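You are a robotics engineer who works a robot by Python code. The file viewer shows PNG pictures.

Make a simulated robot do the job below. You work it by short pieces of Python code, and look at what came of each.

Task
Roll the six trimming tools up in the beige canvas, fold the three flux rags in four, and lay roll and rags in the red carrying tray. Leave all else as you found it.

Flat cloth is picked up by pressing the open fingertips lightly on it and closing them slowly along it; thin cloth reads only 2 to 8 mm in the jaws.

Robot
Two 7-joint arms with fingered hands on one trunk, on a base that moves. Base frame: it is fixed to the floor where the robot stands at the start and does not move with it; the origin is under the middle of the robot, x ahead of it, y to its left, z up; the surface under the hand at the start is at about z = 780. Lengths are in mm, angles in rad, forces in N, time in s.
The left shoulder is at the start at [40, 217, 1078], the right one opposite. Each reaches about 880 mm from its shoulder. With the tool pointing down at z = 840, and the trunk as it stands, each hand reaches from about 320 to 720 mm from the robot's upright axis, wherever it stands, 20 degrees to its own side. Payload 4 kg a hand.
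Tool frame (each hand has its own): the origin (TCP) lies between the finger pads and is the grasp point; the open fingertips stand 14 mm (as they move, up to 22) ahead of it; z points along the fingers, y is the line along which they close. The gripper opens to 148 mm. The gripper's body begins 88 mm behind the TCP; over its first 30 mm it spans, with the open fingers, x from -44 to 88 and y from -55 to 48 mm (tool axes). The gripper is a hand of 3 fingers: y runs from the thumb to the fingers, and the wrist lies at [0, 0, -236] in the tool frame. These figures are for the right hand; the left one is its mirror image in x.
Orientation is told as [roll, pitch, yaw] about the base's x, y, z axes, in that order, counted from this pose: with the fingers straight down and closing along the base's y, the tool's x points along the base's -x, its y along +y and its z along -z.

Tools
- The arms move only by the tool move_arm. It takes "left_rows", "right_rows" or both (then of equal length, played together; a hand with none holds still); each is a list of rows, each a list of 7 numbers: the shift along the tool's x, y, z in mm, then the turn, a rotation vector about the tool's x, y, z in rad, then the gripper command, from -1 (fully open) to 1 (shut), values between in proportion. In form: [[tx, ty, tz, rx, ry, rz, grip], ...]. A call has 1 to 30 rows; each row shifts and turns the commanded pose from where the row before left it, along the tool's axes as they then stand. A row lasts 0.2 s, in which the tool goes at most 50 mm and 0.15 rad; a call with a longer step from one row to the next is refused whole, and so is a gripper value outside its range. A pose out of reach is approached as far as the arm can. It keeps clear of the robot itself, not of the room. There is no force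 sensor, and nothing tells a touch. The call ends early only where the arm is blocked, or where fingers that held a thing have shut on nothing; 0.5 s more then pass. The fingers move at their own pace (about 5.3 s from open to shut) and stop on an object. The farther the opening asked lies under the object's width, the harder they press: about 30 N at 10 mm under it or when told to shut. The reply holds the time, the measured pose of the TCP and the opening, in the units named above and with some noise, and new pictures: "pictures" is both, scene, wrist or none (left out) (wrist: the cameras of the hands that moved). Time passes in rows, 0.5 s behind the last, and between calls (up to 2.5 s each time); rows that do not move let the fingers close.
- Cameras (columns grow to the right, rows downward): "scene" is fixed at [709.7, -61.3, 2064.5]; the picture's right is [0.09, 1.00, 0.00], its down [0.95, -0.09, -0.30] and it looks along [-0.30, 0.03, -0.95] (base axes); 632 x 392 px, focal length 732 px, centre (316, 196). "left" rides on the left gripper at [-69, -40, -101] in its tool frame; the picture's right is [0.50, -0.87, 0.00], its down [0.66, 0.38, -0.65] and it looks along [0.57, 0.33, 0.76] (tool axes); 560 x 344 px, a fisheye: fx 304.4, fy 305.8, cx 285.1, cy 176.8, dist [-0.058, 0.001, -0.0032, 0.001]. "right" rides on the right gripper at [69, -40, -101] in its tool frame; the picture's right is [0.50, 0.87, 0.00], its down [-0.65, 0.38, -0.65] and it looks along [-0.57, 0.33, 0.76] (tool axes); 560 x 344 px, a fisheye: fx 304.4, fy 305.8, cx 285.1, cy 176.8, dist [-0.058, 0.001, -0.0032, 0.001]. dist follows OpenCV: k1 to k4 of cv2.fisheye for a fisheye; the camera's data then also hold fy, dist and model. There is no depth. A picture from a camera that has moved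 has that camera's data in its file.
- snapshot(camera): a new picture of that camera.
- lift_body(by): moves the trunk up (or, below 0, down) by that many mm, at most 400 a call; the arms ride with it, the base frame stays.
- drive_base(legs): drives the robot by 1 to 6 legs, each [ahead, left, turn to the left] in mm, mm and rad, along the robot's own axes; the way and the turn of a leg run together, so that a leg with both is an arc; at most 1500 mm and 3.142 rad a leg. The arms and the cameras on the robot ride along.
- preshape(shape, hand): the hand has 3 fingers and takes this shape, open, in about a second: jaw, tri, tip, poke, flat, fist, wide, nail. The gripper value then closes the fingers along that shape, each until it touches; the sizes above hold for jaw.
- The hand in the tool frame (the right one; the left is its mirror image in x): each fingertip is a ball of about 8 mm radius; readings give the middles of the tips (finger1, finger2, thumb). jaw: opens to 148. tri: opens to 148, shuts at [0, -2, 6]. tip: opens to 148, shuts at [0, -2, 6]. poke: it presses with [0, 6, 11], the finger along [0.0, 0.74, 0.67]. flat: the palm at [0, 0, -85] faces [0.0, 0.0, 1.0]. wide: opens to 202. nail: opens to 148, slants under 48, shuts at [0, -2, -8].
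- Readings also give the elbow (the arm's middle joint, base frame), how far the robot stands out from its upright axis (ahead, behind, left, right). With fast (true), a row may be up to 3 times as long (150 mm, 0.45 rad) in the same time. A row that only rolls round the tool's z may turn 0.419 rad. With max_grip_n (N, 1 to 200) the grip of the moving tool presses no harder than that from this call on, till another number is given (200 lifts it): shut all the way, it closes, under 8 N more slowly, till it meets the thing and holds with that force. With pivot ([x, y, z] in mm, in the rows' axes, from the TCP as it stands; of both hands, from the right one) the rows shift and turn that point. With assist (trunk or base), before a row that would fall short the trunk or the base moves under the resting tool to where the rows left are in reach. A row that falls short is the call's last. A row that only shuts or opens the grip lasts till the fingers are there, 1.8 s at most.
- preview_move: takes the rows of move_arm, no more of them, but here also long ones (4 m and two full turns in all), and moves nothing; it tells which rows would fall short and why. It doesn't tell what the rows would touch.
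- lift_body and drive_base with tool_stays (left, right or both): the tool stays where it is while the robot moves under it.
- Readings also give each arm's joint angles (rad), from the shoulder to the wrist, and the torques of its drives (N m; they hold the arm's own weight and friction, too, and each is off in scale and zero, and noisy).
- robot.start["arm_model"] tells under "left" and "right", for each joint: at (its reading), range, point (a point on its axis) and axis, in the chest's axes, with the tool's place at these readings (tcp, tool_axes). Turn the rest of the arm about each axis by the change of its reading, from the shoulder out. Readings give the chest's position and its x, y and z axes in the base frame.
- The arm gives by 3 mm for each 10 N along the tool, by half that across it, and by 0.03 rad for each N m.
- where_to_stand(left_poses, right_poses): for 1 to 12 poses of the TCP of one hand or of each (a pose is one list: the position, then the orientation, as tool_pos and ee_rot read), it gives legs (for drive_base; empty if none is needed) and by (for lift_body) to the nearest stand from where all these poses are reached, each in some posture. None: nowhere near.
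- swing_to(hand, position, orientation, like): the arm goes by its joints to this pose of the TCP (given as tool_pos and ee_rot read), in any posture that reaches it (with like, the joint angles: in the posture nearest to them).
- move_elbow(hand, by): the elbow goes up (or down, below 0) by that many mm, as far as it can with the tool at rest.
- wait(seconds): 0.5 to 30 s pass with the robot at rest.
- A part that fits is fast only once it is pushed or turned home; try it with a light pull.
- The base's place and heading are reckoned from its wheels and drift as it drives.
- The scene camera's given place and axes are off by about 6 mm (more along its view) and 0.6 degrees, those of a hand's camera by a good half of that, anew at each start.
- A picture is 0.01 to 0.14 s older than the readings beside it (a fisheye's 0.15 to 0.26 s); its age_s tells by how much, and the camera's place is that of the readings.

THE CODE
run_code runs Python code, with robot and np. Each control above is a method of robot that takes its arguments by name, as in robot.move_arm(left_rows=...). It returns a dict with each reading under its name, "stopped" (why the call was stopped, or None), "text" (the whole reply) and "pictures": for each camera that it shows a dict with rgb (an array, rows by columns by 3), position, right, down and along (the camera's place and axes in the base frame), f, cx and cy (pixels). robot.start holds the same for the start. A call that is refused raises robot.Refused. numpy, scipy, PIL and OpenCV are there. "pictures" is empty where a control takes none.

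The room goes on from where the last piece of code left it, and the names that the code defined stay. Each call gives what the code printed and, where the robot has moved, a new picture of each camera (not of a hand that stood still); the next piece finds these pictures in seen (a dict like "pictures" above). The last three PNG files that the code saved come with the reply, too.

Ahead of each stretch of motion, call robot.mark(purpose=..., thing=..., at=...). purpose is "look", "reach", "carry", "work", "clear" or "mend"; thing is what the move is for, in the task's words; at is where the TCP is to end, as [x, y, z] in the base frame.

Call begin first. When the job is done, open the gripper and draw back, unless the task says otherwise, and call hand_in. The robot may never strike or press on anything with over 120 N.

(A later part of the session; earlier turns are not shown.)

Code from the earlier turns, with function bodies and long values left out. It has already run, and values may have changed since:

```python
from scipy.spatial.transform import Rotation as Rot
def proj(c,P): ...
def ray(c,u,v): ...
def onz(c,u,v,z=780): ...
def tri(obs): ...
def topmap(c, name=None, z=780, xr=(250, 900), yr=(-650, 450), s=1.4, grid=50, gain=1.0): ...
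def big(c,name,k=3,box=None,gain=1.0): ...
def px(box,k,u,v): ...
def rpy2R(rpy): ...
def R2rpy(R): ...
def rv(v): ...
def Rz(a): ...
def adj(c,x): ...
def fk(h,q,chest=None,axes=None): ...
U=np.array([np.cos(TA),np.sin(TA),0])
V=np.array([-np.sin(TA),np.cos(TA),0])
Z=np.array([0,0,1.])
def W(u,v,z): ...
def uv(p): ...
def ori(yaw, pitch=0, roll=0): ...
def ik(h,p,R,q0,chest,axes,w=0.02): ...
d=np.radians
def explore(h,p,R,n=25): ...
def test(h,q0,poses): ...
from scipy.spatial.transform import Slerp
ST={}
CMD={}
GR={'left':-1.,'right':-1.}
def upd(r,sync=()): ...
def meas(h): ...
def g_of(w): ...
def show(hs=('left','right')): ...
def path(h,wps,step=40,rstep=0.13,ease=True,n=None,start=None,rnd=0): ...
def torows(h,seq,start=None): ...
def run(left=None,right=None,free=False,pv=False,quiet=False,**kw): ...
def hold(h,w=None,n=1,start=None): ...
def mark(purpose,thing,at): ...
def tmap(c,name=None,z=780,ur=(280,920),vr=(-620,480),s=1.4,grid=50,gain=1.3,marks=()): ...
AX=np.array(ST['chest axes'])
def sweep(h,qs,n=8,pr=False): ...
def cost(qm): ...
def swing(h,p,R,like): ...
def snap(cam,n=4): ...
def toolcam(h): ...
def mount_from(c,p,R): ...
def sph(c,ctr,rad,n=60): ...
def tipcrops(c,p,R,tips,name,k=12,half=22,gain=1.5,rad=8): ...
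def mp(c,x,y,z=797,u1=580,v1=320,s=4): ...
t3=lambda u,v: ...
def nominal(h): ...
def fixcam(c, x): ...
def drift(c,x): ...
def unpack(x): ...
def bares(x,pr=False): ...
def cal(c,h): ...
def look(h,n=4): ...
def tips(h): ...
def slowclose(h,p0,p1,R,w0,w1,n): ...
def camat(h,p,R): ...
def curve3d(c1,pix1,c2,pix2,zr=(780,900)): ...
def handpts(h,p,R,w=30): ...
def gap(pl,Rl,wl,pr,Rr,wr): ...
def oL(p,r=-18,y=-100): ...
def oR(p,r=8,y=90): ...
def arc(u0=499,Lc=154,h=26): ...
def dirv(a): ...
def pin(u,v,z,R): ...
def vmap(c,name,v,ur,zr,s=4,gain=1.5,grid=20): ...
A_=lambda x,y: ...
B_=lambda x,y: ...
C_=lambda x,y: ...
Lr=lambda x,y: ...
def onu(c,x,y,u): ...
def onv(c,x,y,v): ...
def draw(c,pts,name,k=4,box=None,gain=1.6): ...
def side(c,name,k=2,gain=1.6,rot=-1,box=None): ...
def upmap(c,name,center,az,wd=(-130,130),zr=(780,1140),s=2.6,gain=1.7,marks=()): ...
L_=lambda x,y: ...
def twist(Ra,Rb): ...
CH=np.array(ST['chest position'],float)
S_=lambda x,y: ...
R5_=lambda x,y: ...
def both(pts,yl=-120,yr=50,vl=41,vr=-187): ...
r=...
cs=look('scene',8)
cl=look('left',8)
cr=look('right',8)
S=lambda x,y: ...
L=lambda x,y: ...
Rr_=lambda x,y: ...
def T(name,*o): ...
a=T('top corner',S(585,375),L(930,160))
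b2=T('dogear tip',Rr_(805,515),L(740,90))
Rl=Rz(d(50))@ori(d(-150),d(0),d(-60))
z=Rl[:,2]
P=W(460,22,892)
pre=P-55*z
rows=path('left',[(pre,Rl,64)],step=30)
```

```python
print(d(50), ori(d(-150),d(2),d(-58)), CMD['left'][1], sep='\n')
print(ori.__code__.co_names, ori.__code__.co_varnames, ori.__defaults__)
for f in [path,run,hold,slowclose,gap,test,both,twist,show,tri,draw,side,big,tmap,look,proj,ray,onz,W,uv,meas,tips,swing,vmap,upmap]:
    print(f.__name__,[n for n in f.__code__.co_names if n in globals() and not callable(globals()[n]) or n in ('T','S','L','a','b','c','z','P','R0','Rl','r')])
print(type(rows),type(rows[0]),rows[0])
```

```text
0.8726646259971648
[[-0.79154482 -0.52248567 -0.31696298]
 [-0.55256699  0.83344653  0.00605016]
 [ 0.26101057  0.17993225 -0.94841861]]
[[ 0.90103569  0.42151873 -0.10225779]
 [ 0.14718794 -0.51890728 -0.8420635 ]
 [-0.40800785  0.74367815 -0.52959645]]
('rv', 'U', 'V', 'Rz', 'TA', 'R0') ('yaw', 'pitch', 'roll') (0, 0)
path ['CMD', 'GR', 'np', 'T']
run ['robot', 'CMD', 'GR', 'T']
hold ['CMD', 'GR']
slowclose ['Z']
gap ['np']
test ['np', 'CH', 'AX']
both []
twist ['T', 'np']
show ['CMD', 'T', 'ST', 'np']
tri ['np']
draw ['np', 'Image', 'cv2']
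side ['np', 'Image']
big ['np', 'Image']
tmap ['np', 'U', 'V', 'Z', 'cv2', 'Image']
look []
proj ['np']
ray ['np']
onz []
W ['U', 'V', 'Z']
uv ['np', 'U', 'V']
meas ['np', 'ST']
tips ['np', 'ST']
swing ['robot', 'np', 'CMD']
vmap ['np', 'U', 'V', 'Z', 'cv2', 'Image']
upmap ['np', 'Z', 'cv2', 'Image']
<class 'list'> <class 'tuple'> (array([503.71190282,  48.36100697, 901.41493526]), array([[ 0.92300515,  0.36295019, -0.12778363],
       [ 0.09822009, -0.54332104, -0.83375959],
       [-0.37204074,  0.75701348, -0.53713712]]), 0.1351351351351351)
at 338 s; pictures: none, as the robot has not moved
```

```python
R0=np.diag([-1.,1,-1])
print(np.abs(ori(d(-150),d(2),d(-58))-CMD['left'][1]).max(), np.abs(ori(d(90),d(3),d(32))-CMD['right'][1]).max())
def fing(P,R,ww):
    for nm,t in [('f1',[0.866,0.5,0]),('f2',[-0.866,0.5,0]),('th',[0,-1,0])]:
        q=P+R@(np.array(t)*(ww/2+8)+[0,0,6]); print('  ',nm,np.round(uv(q),0))
Rl=Rz(d(50))@ori(d(-150),d(0),d(-60))
zz=Rl[:,2]; print('z',np.round([zz@U,zz@V,zz[2]],2))
P=W(460,22,892); fing(P,Rl,64)
print(gap(P,Rl,64,*CMD['right'],10))
pre=P-55*zz
print(uv(pre)); fing(pre,Rl,64)
print(test('left',ST['left_joint angles'],[('pre',pre,Rl),('P',P,Rl)]))
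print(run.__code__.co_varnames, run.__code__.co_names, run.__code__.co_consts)
```

```text
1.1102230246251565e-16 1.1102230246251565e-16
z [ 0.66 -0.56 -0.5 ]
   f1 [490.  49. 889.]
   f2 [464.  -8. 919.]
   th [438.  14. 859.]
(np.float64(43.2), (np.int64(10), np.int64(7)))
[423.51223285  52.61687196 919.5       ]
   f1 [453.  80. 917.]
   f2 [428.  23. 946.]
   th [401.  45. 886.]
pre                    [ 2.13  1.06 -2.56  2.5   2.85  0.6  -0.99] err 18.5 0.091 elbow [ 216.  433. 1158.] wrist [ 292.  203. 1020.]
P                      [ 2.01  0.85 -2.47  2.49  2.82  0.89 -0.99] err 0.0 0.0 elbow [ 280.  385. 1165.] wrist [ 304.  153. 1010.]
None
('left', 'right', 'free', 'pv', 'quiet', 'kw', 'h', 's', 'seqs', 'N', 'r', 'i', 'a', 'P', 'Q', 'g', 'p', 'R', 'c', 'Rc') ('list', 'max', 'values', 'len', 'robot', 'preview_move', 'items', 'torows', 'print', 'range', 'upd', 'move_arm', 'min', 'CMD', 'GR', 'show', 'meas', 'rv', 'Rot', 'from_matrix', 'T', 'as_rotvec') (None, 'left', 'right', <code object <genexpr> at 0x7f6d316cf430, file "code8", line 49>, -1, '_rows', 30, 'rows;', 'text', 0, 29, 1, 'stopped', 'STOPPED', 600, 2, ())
at 338 s; pictures: none, as the robot has not moved
```

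```python
C0=W(451.4,35.7,887.8); e1=W(481,-20,1004)-C0; e1/=np.linalg.norm(e1); e2=W(496,19,869)-C0; e2-=e1*(e1@e2); e2/=np.linalg.norm(e2); nn=np.cross(e1,e2)
E=np.array([e1,e2,nn])
print('dog',np.round(E@(W(444,11,902)-C0)),'dog2',np.round(E@(W(446,28,920)-C0)),'s1',np.round(E@(W(445.4,21.8,884.4)-C0)))
P=C0+15*e1+10*e2-7*nn; print(uv(P))
for yaw,roll in [(30,-60),(35,-60),(40,-65),(35,-70),(45,-70)]:
    Rl=Rz(d(yaw))@ori(d(-150),d(0),d(roll)); zz=Rl[:,2]
    print(yaw,roll,'z in sheet',np.round(E@zz,2))
    for nm,t in [('f1',[0.866,0.5,0]),('f2',[-0.866,0.5,0]),('th',[0,-1,0])]:
        q=P+Rl@(np.array(t)*(64/2+8)+[0,0,6]); print('  ',nm,np.round(uv(q),0),np.round(E@(q-C0)))
    test('left',ST['left_joint angles'],[('pre',P-40*zz,Rl),('P',P,Rl)])
```

```text
dog [ 21.  -4. -20.] dog2 [ 30. -14.   1.] s1 [  2.   1. -15.]
[460.35808278  20.22523327 895.16779122]
30 -60 z in sheet [-0.03  0.81 -0.59]
   f1 [498.  36. 892.] [14. 38. 22.]
   f2 [454.  -9. 922.] [ 50.   4. -27.]
   th [437.  21. 862.] [-19.   2. -27.]
pre                    [ 0.96  1.2  -1.01  2.32  1.59 -0.76  0.73] err 0.1 0.001 elbow [ 179.  452. 1001.] wrist [ 341.  227. 1033.]
P                      [ 0.94  1.07 -1.03  2.27  1.46 -0.8   0.83] err 0.0 0.0 elbow [209. 430. 975.] wrist [ 358.  197. 1013.]
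35 -60 z in sheet [-0.03  0.85 -0.53]
   f1 [496.  39. 892.] [12. 36. 24.]
   f2 [457. -10. 922.] [ 51.   6. -26.]
   th [437.  19. 862.] [-19.   3. -28.]
pre                    [ 0.79  1.15 -0.8   2.39  1.44 -0.9   0.97] err 0.1 0.001 elbow [176. 446. 973.] wrist [ 324.  216. 1033.]
P                      [ 0.79  1.01 -0.84  2.34  1.35 -0.96  1.02] err 0.0 0.0 elbow [205. 420. 943.] wrist [ 343.  188. 1013.]
40 -65 z in sheet [ 0.05  0.89 -0.46]
   f1 [494.  42. 893.] [11. 34. 26.]
   f2 [458.  -8. 924.] [ 52.   6. -24.]
   th [439.  14. 861.] [-17.   6. -31.]
pre                    [ 0.4   0.95 -0.36  2.46  1.37 -1.12  1.02] err 0.0 0.001 elbow [153. 413. 886.] wrist [ 300.  212. 1012.]
P                      [ 0.46  0.82 -0.45  2.39  1.3  -1.18  1.03] err 0.0 0.0 elbow [179. 381. 859.] wrist [323. 184. 995.]
35 -70 z in sheet [ 0.14  0.84 -0.52]
   f1 [496.  39. 893.] [14. 36. 24.]
   f2 [454.  -6. 926.] [ 51.   1. -23.]
   th [440.  14. 861.] [-17.   8. -31.]
pre                    [ 0.37  1.05 -0.43  2.37  1.43 -0.79  0.72] err 0.1 0.001 elbow [135. 433. 909.] wrist [312. 233. 989.]
P                      [ 0.44  0.91 -0.51  2.32  1.35 -0.89  0.77] err 0.0 0.0 elbow [165. 401. 876.] wrist [333. 202. 976.]
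45 -70 z in sheet [ 0.13  0.92 -0.37]
   f1 [493.  45. 893.] [10. 31. 27.]
   f2 [459.  -6. 926.] [ 53.   6. -21.]
   th [442.  10. 861.] [-15.  10. -34.]
pre                    [ 1.64  1.22 -2.08  2.5   2.85  0.59 -1.24] err 2.6 0.014 elbow [ 190.  456. 1074.] wrist [281. 207. 988.]
P                      [ 1.58  1.09 -2.04  2.44  2.8   0.69 -1.22] err 0.0 0.0 elbow [ 235.  432. 1066.] wrist [304. 177. 976.]
at 338 s; pictures: none, as the robot has not moved
```

```python
Rl=Rz(d(35))@ori(d(-150),d(0),d(-60)); zz=Rl[:,2]
pre=P+W(-35,32,8)-W(0,0,0)
fing(pre,Rl,66)
seq=path('left',[(pre,Rl,66)],step=30)
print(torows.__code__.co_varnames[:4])
r=robot.preview_move(left_rows=torows('left',seq)); print(r['text'][:1200]); print(r.keys())
test('left',ST['left_joint angles'],[('mid',(pre+CMD['left'][0])/2,Rz(d(17))@ori(d(-150),d(0),d(-60))),('pre',pre,Rl),('P',P,Rl)])
```

```text
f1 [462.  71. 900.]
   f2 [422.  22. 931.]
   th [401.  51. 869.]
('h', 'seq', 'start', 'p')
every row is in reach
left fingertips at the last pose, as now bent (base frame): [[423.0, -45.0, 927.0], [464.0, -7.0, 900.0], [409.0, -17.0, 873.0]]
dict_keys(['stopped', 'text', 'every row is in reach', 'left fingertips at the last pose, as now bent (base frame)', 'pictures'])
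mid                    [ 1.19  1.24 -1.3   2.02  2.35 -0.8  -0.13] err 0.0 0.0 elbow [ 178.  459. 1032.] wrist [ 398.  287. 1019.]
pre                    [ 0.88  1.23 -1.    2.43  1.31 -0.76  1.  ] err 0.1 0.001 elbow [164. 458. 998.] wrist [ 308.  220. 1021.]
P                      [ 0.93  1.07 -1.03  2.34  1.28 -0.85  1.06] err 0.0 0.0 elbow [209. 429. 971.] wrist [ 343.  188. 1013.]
at 338 s; pictures: scene
```

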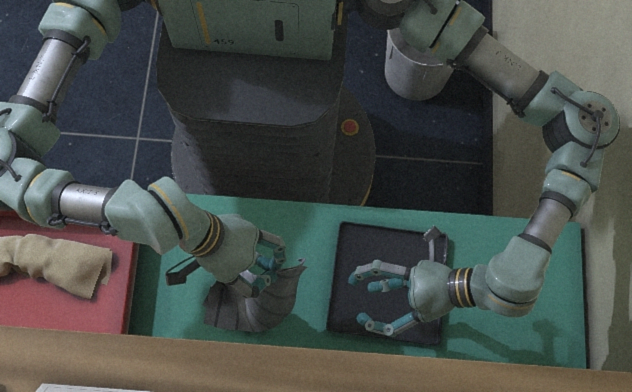

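```python
print(ST['robot x, y, heading'], ST['stands out'], ST['chest position'], ST['trunk travel left (down, up)'])
big(cs,'s.png',3,box=(0,0,420,260),gain=2.2)
from PIL import Image
print(robot.start['pictures'].keys())
big(robot.start['pictures']['scene'],'s0.png',2,gain=1.6)
```

```text
[-16.1, -91.6, -0.165] [560.0, 280.0, 600.0, 370.0] [-10.2, -91.4, 1077.5] [-248.0, 258.0]
dict_keys(['scene', 'right', 'left'])
at 338 s; pictures: s.png, s0.png
```

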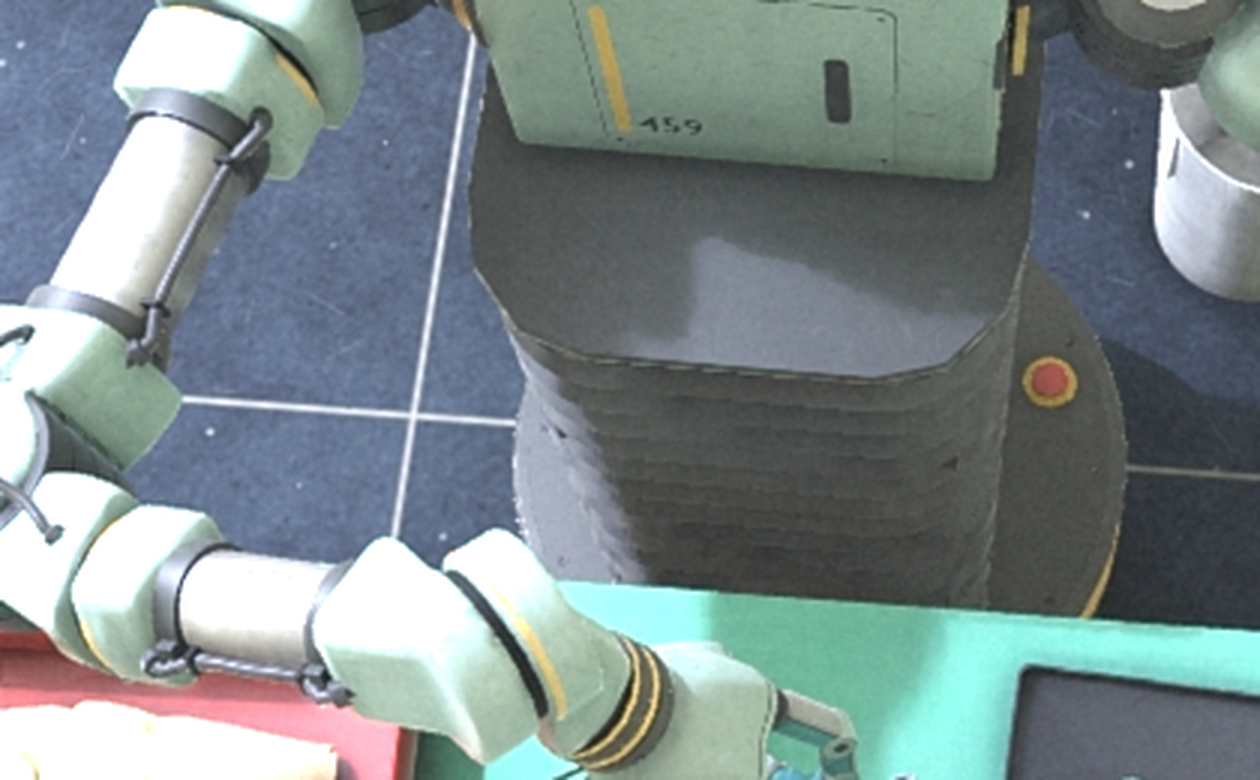

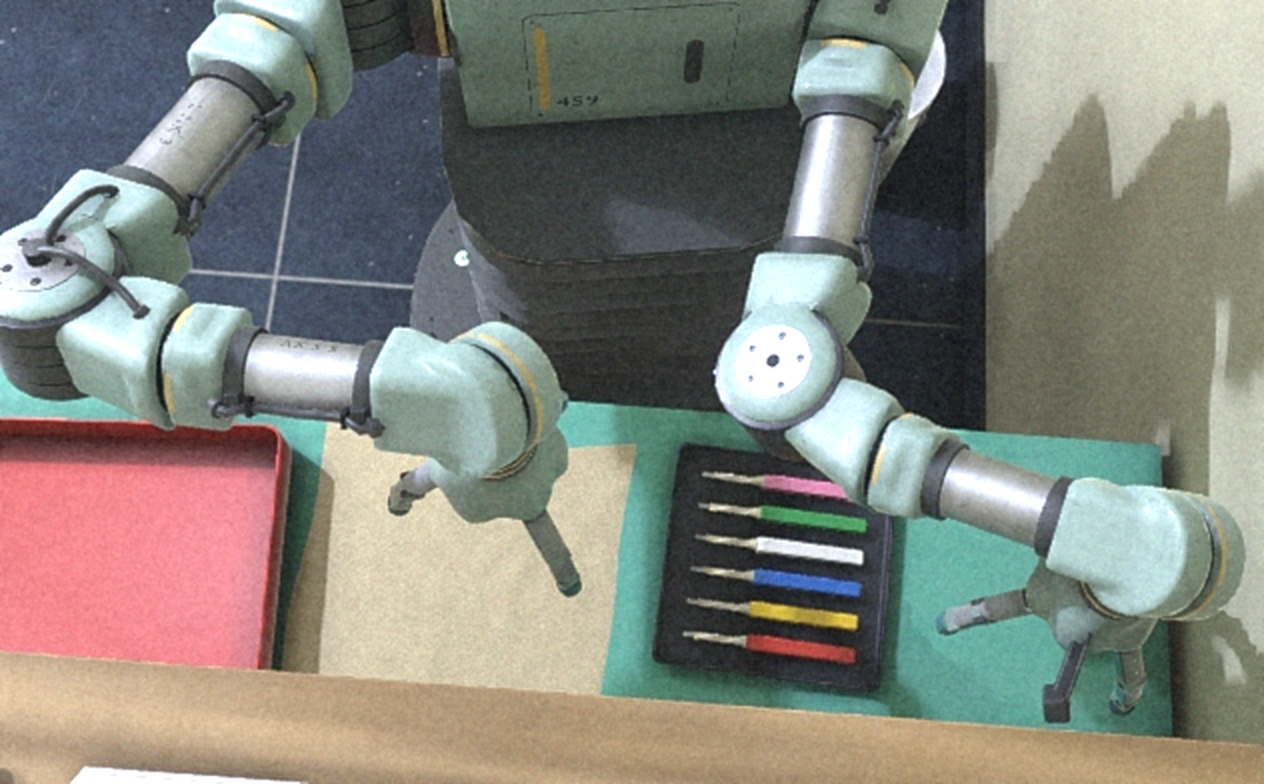

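```python
mark('reach','grey flux rag: loose corners',CMD['left'][0])
r=robot.drive_base(legs=[[0,-120,0]],tool_stays='both')
upd(r); print(r['text'][:600]); show()
cs=look('scene',6); cl=look('left',6); cr=look('right',6)
big(cs,'s.png',10,box=(250,230,340,310),gain=1.8)
big(cl,'l.png',6,box=(60,0,300,130),gain=1.8)
```

```text
clock: 341.4
left_tool_pos: [506.3, 51.9, 898.7]
left_ee_rot: [0.953, -0.422, -2.972]
left_grip_width: 56.0
left_shape: jaw
left_fingertips: [[-30.9, 18.4, 5.6], [31.6, 18.2, 6.8], [0.3, -36.4, 6.1]]
left_joint angles: [0.948, 1.11, -0.747, 1.316, 2.857, -1.895, -0.257]
left_joint torques: [13.05, 7.82, 6.85, 1.96, 0.8, 0.63, -0.01]
left_elbow: [250.0, 285.0, 990.0]
right_tool_pos: [471.8, -95.7, 1003.2]
right_ee_rot: [-0.047, -0.559, 1.41]
right_grip_width: 14.8
right_shape: jaw
right_fingertips: [[5.5, 4.0, 2.0], [-3.8, 4.6, 1.9], [0.1, -11.8, 3.7]]
right_joint angles: [1.669, 0.01, -1.281, 
left uvz [491.3 132.9 898.7] meas-cmd [ 1.3  0.9 -1.3] drot [-0.001  0.002  0.008] w 56.0 q [ 0.95  1.11 -0.75  1.32  2.86 -1.9  -0.26] elbow [201. 322. 990.]
right uvz [ 481.1  -18.3 1003.2] meas-cmd [ 1.1  1.7 -1.8] drot [0.001 0.004 0.004] w 14.8 q [ 1.67  0.01 -1.28  1.44 -1.95  1.56  1.  ] elbow [ 402. -406. 1122.]
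t 341.4 stopped None chest [   4. -210. 1077.]
at 342 s; pictures: scene, s.png, l.png
```

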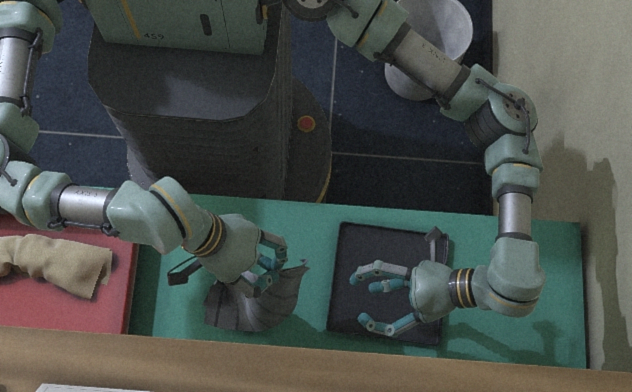

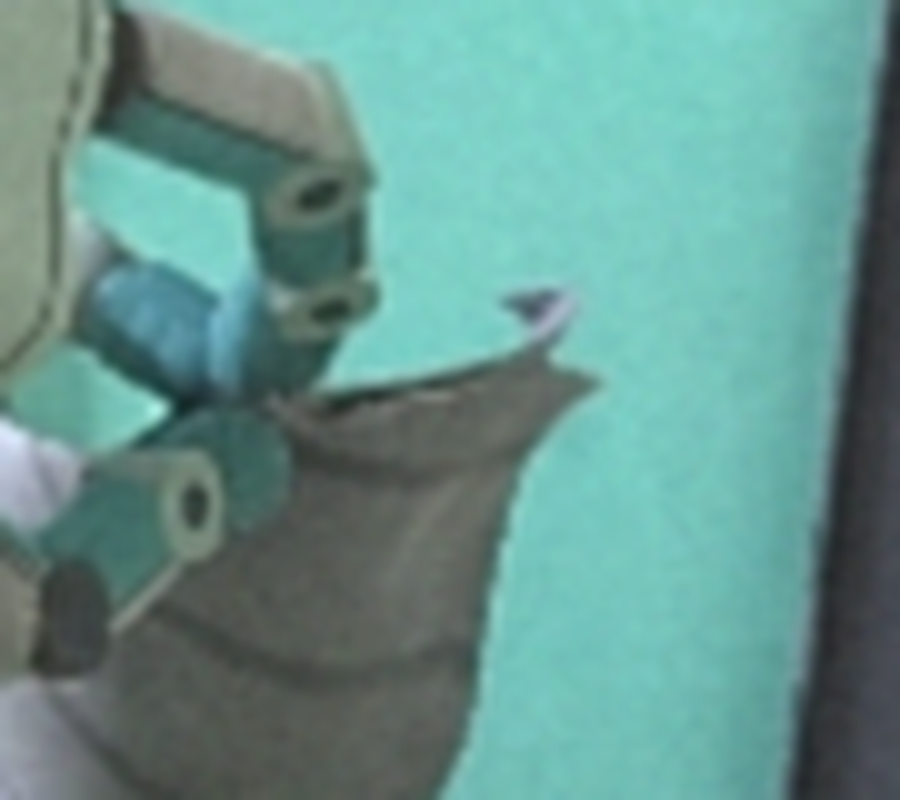

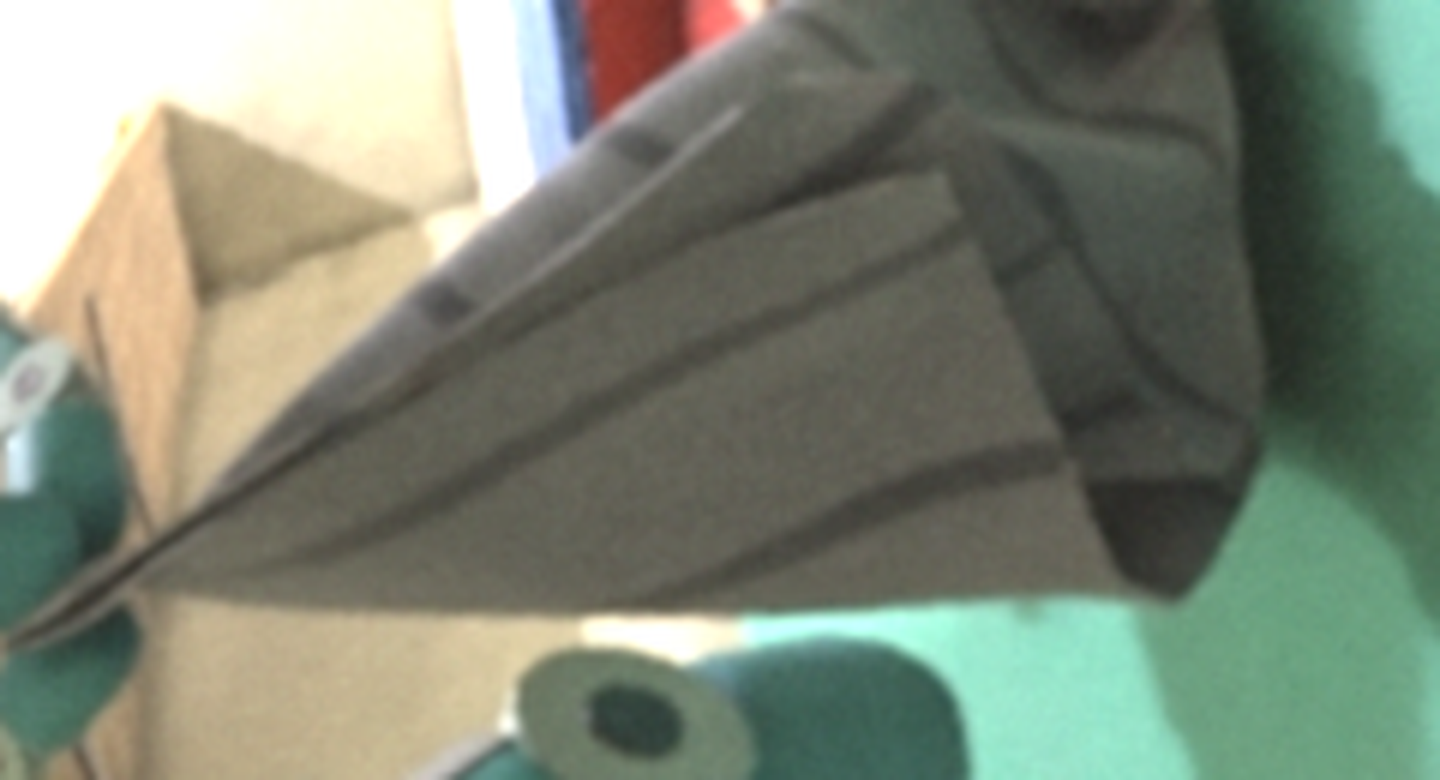

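```python
print(CH, AX)
Rl=Rz(d(42))@ori(d(-150),d(0),d(-60)); zz=Rl[:,2]
P=W(461,23,894)
pre=P-35*U+32*V+10*Z
mark('reach','grey flux rag: loose corners',P)
seq=path('left',[(W(440,95,905),Rz(d(28))@ori(d(-150),d(0),d(-59)),64),(pre,Rl,66)],step=30)
run(left=seq)
cs=look('scene',6); cl=look('left',6); cr=look('right',6)
big(cs,'s.png',6,box=(230,200,390,330),gain=1.8)
side(cl,'l.png')
```

```text
[ -11.6  -93.9 1077.8] [[ 9.862e-01 -1.652e-01 -5.100e-03]
 [ 1.652e-01  9.863e-01 -3.000e-04]
 [ 5.000e-03 -5.000e-04  1.000e+00]]
left uvz [427.9  55.2 903.2] meas-cmd [ 1.9  0.2 -0.8] drot [-0.001  0.005  0.007] w 65.2 q [ 0.46  1.59 -0.68  2.32  1.72 -0.42  0.41] elbow [  67.  369. 1076.]
t 343.5 stopped None chest [   4. -210. 1077.]
at 344 s; pictures: scene, left, s.png, l.png
```

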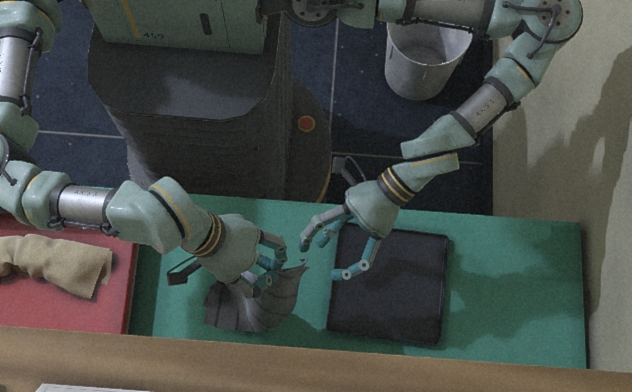

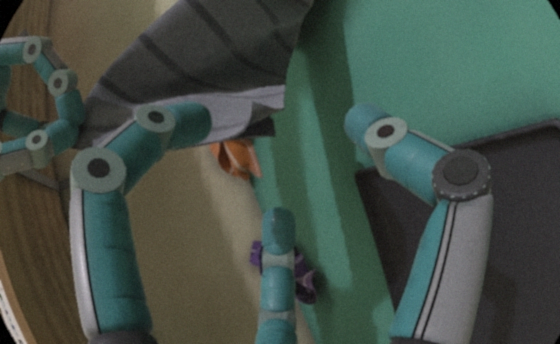

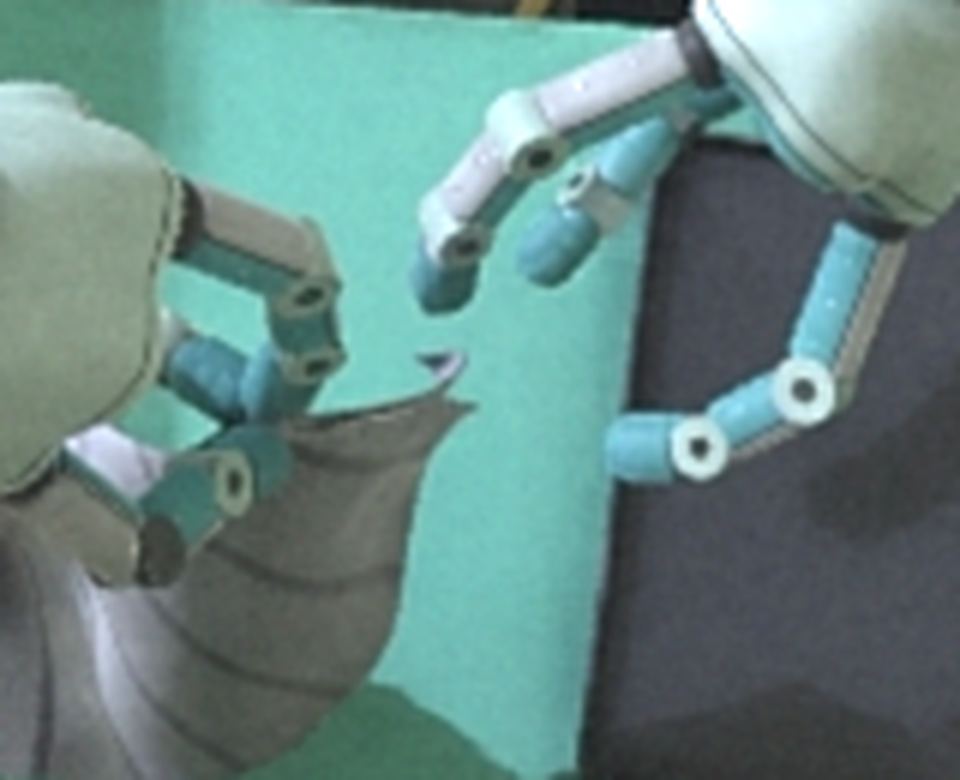

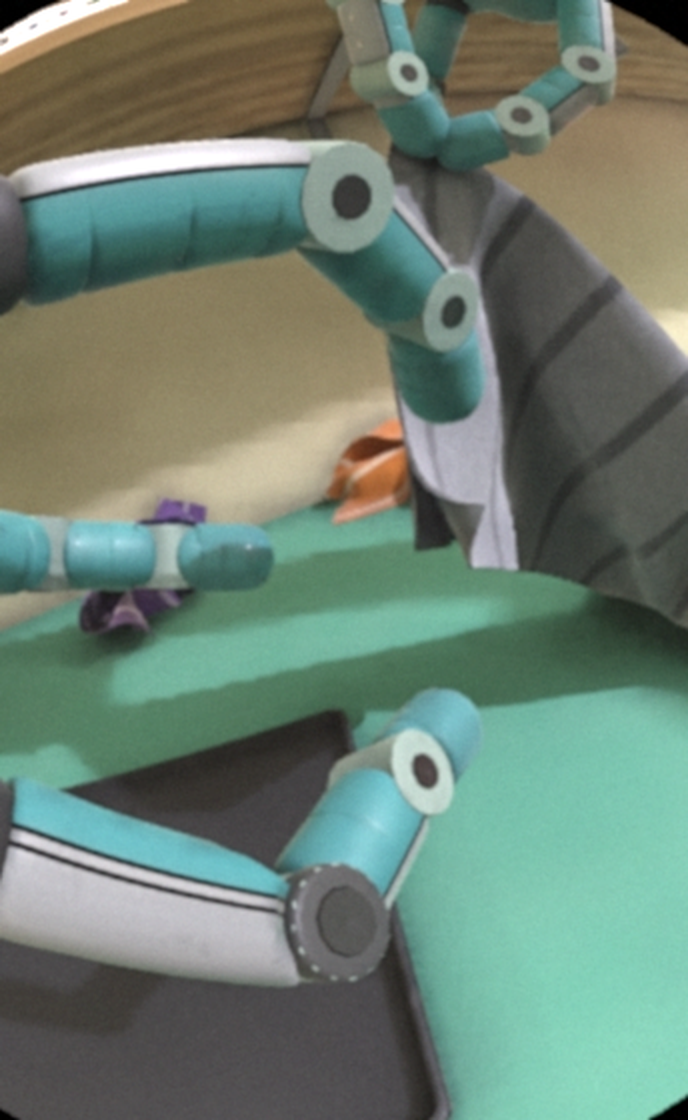

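```python
def updchest():
    global CH,AX
    CH=np.array(ST['chest position'],float); AX=np.array(ST['chest axes'],float)
updchest(); print(CH,AX)
S6=lambda x,y:(cs,230+x/6-0.5,200+y/6-0.5)
print(Lr(415,549))
def TT(name,*o):
    r=tri(list(o)); print(name,np.round(uv(r[0]),1),np.round(r[1],1)); return r[0]
C0=TT('top',S6(478,405),(cl,*Lr(415,549)))
dg=TT('dog',S6(417,357),(cl,*Lr(488,505)))
draw(cl,[('P',P),('C',C0),('d',dg)],'l.png',k=6,box=(190,50,330,180))
```

```text
[ -30.4 -208.2 1077.1] [[ 0.9865 -0.1635 -0.0038]
 [ 0.1635  0.9865 -0.0023]
 [ 0.0041  0.0016  1.    ]]
(274.25, 135.75)
top [451.   36.9 888.7] [0.5 0.5]
dog [440.6  18.9 897.2] [1.2 1.2]
at 344 s; pictures: l.png
```

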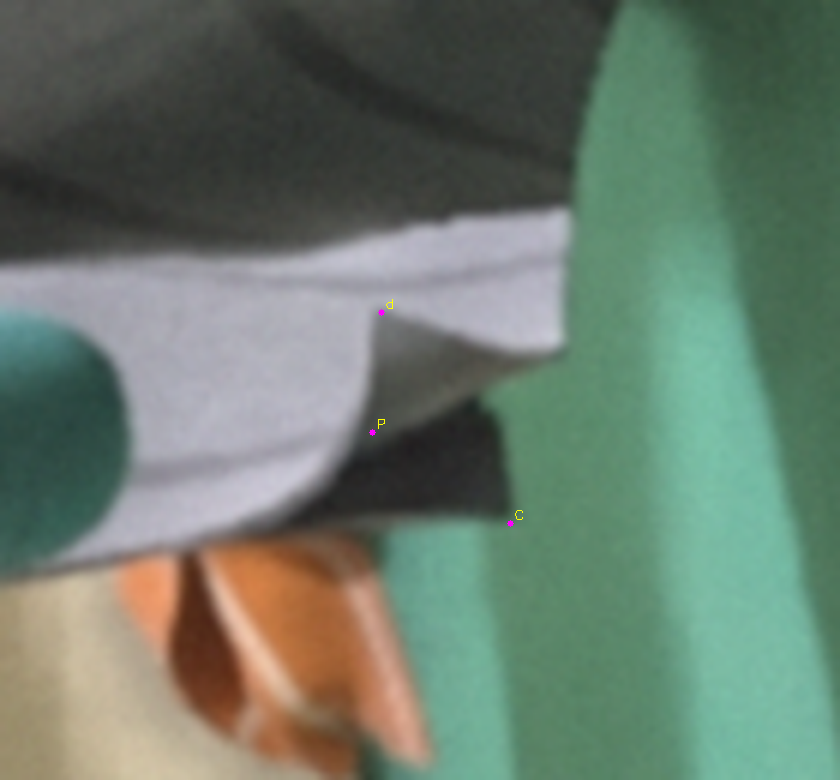

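```python
P=W(459.5,22.5,895)
mark('reach','grey flux rag: loose corners',P)
seq=path('left',[(P-3*U-3*V,Rl,62)],step=20)
seq+=slowclose('left',P-3*U-3*V,P,Rl,62,0,9)
seq+=hold('left',0,3,start=(P,Rl))
run(left=seq,max_grip_n=20)
print(ST['left_fingertips'])
cs=look('scene',4); cl=look('left',4)
big(cs,'s.png',6,box=(200,200,390,340),gain=1.8)
side(cl,'l.png')
```

```text
left uvz [461.2  22.7 894.1] meas-cmd [ 1.7  0.2 -0.9] drot [0.001 0.004 0.007] w 19.1 q [ 0.55  1.36 -0.65  2.28  1.54 -0.66  0.69] elbow [ 111.  357. 1008.]
t 348.7 stopped None chest [   4. -211. 1077.]
[[-9.3, 3.6, 1.5], [8.5, 3.6, 2.2], [0.0, -11.4, 2.2]]
at 349 s; pictures: scene, left, s.png, l.png
```

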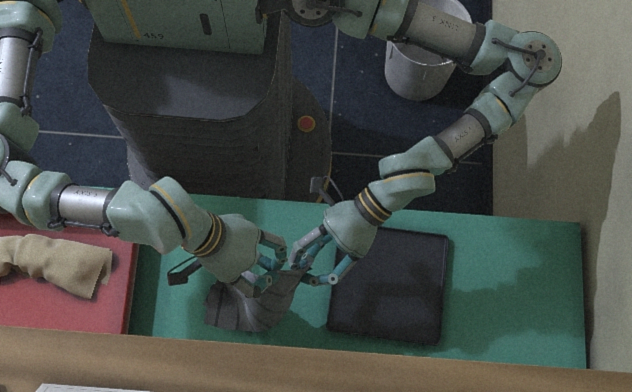

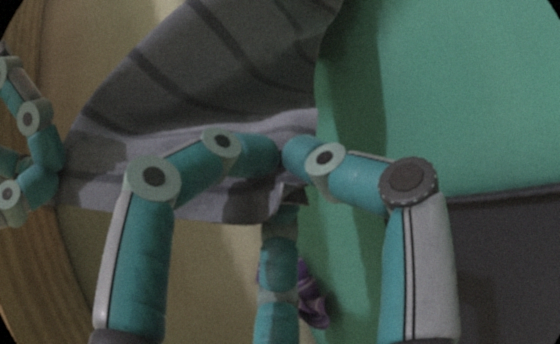

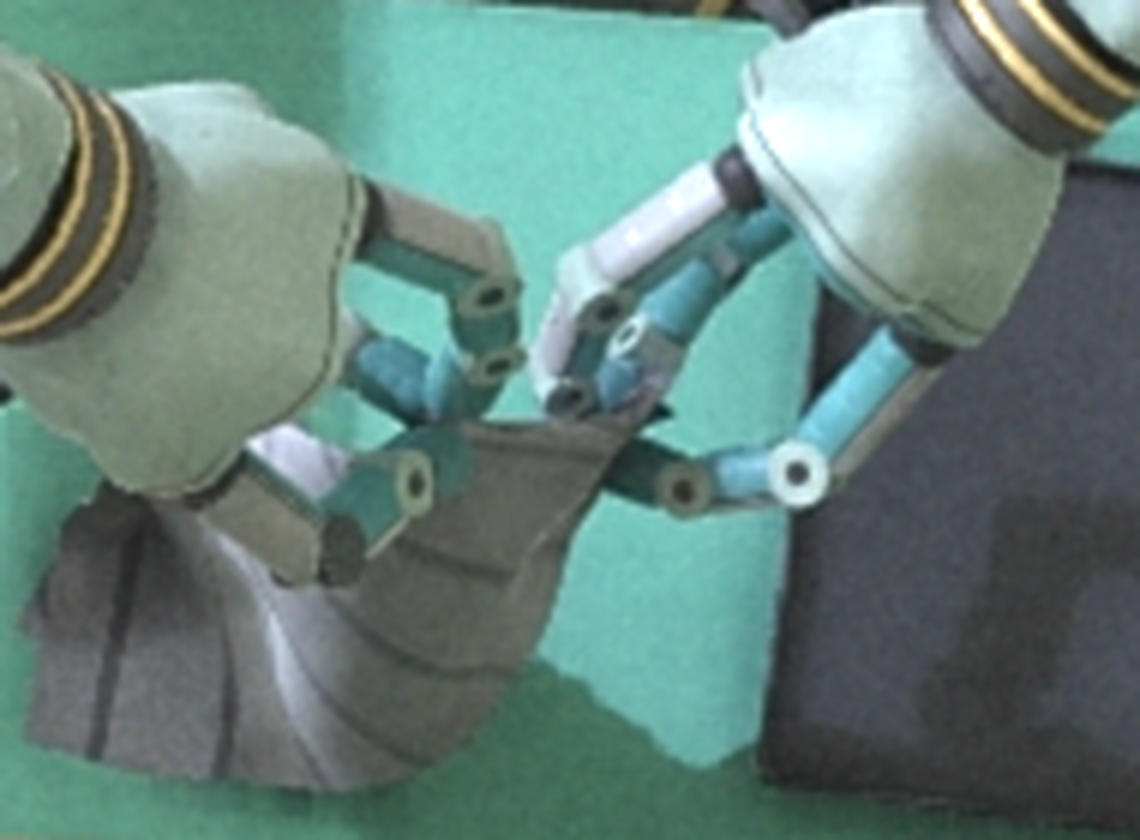

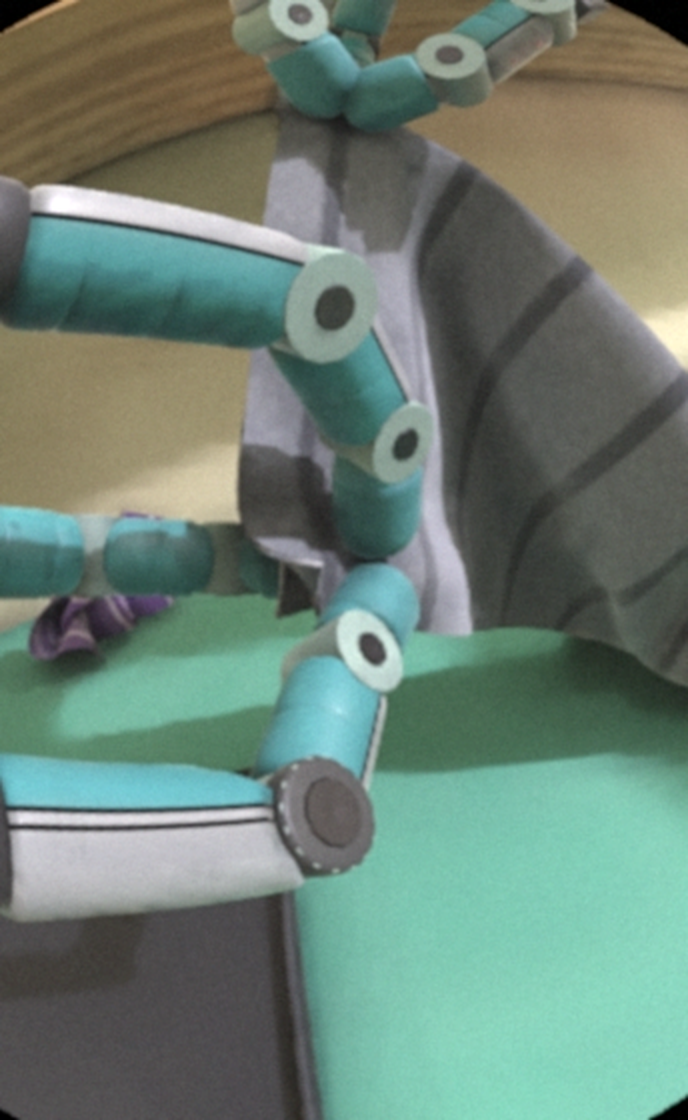

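```python
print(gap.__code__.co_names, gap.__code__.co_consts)
fn=[n for n in gap.__code__.co_names if n in globals() and callable(globals()[n]) and n!='np']
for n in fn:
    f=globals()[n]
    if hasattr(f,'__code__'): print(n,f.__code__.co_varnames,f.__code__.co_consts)
R=ori(d(90),d(40),d(50)); print(np.round([R[:,2]@U,R[:,2]@V,R[2,2]],2))
tmap(cs,'t.png',z=829,ur=(330,660),vr=(-500,-200),s=3,grid=20)
```

```text
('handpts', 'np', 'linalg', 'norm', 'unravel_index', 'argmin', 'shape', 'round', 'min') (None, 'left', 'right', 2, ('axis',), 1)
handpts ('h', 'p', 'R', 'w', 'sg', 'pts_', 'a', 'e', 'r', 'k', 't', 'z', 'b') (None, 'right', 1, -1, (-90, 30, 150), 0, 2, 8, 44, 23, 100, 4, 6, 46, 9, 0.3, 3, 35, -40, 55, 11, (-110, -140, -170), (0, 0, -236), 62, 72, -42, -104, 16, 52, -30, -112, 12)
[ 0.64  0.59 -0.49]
at 349 s; pictures: t.png
```

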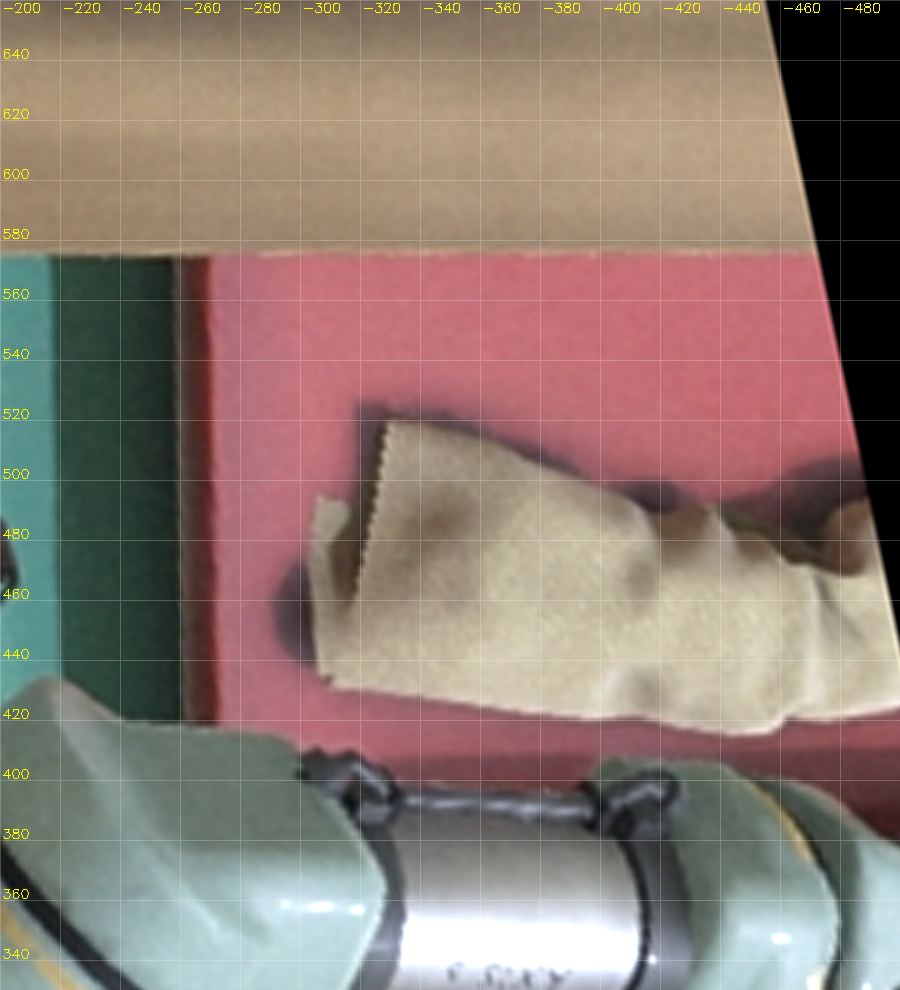

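```python
def slerpR(Ra,Rb,t): return Slerp([0,1],Rot.from_matrix([Ra,Rb]))(t).as_matrix()
def duo(pl1,Rl1,pr1,Rr1,n,start=None,dist=None):
    """both hands: right goes straight, left keeps its distance (vector slerp)"""
    (pl0,Rl0),(pr0,Rr0)=start or (CMD['left'],CMD['right'])
    a0=pl0-pr0; a1=pl1-pr1; L_=[];R_=[]
    for i in range(1,n+1):
        t=i/n; t=t*t*(3-2*t)*0.6+0.4*t
        a_=a0*(1-t)+a1*t; a_*= (np.linalg.norm(a0)*(1-t)+np.linalg.norm(a1)*t)/np.linalg.norm(a_)
        pr=pr0*(1-t)+pr1*t
        L_.append((pr+a_,slerpR(Rl0,Rl1,t),GR['left'])); R_.append((pr,slerpR(Rr0,Rr1,t),GR['right']))
    return L_,R_
sl,sr=duo(W(500,-62,1105),ori(d(-150),d(30),d(-22)),W(500,-174,1105),ori(d(90),d(30),d(45)),16)
print([gap(l[0],l[1],15,r_[0],r_[1],15)[0] for l,r_ in zip(sl,sr)])
print(GR)
test('left',ST['left_joint angles'],[(str(i),sl[i][0],sl[i][1]) for i in (5,10,15)])
test('right',ST['right_joint angles'],[(str(i),sr[i][0],sr[i][1]) for i in (5,10,15)])
run(left=sl,right=sr,pv=True)
```

```text
[np.float64(52.3), np.float64(52.1), np.float64(51.9), np.float64(51.8), np.float64(51.8), np.float64(52.1), np.float64(52.7), np.float64(53.7), np.float64(54.6), np.float64(54.1), np.float64(53.8), np.float64(52.4), np.float64(51.0), np.float64(49.8), np.float64(49.0), np.float64(48.0)]
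{'left': 1.0, 'right': 1.0}
5                      [ 0.97  1.21 -0.74  2.27  1.75 -1.2   0.79] err 0.0 0.0 elbow [ 174.  341. 1011.] wrist [ 345.  139. 1101.]
10                     [ 1.51  0.98 -0.94  2.15  2.05 -1.71  0.91] err 0.0 0.0 elbow [ 265.  295. 1080.] wrist [ 369.   77. 1221.]
15                     [ 1.78  0.77 -1.08  1.99  2.21 -1.94  0.94] err 0.0 0.0 elbow [ 310.  243. 1150.] wrist [ 382.   15. 1294.]
5                      [ 1.67  0.19 -1.23  1.68 -2.07  1.52  1.17] err 0.0 0.0 elbow [ 399. -467. 1127.] wrist [ 437. -209. 1225.]
10                     [ 1.69  0.37 -1.16  1.91 -2.19  1.51  1.32] err 0.0 0.0 elbow [ 384. -533. 1132.] wrist [ 403. -277. 1242.]
15                     [ 1.69  0.48 -1.12  2.02 -2.26  1.5   1.39] err 0.0 0.0 elbow [ 369. -572. 1133.] wrist [ 382. -318. 1249.]
16 rows; every row is in reach
left fingertips at the last pose, as now bent (base frame): [[480.0, -150.0, 1102.0], [495.0, -141.0, 1106.0], [483.0, -134.0, 1096.0]]
right fingertips at the last pose, as now bent (base frame): [[465.0, -253.0, 1096.0], [466.0, -246.0, 1103.0], [478.0, -255.0, 1104.0]]
at 349 s; pictures: scene
```

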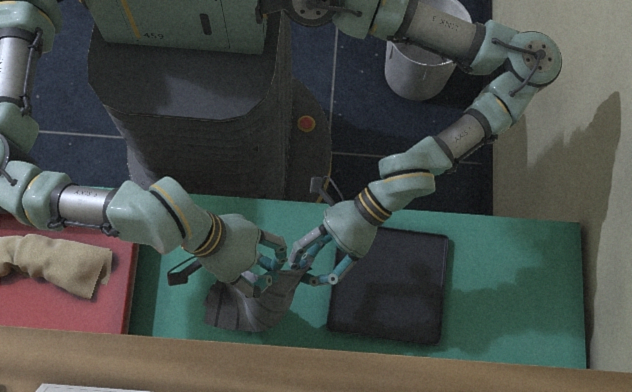

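```python
mark('carry','grey flux rag',W(500,-174,1105))
run(left=sl,right=sr)
print(ST['left_fingertips'],ST['right_fingertips'])
cs=look('scene',4); cl=look('left',4); cr=look('right',4)
big(cs,'s.png',4,box=(60,150,390,360),gain=1.6)
big(cl,'l.png',2,gain=1.5); big(cr,'r.png',2,gain=1.5)
```

```text
left uvz [ 502.7  -62.8 1103.9] meas-cmd [ 2.7 -0.8 -1.1] drot [ 0.003 -0.001  0.008] w 14.6 q [ 1.77  0.77 -1.05  2.01  2.22 -1.98  0.98] elbow [ 313.  239. 1148.]
right uvz [ 502.4 -173.1 1102.8] meas-cmd [ 2.4  0.9 -2.2] drot [0.004 0.004 0.006] w 14.0 q [ 1.71  0.48 -1.14  2.03 -2.25  1.48  1.41] elbow [ 370. -575. 1137.]
t 352.5 stopped None chest [   4. -212. 1077.]
[[-8.8, 1.2, 3.0], [7.6, 3.6, 1.9], [0.9, -8.9, 3.3]] [[5.5, 4.0, 2.0], [-4.1, 2.6, 2.2], [0.1, -11.8, 3.7]]
at 354 s; pictures: scene, right, left, s.png, l.png, r.png
```

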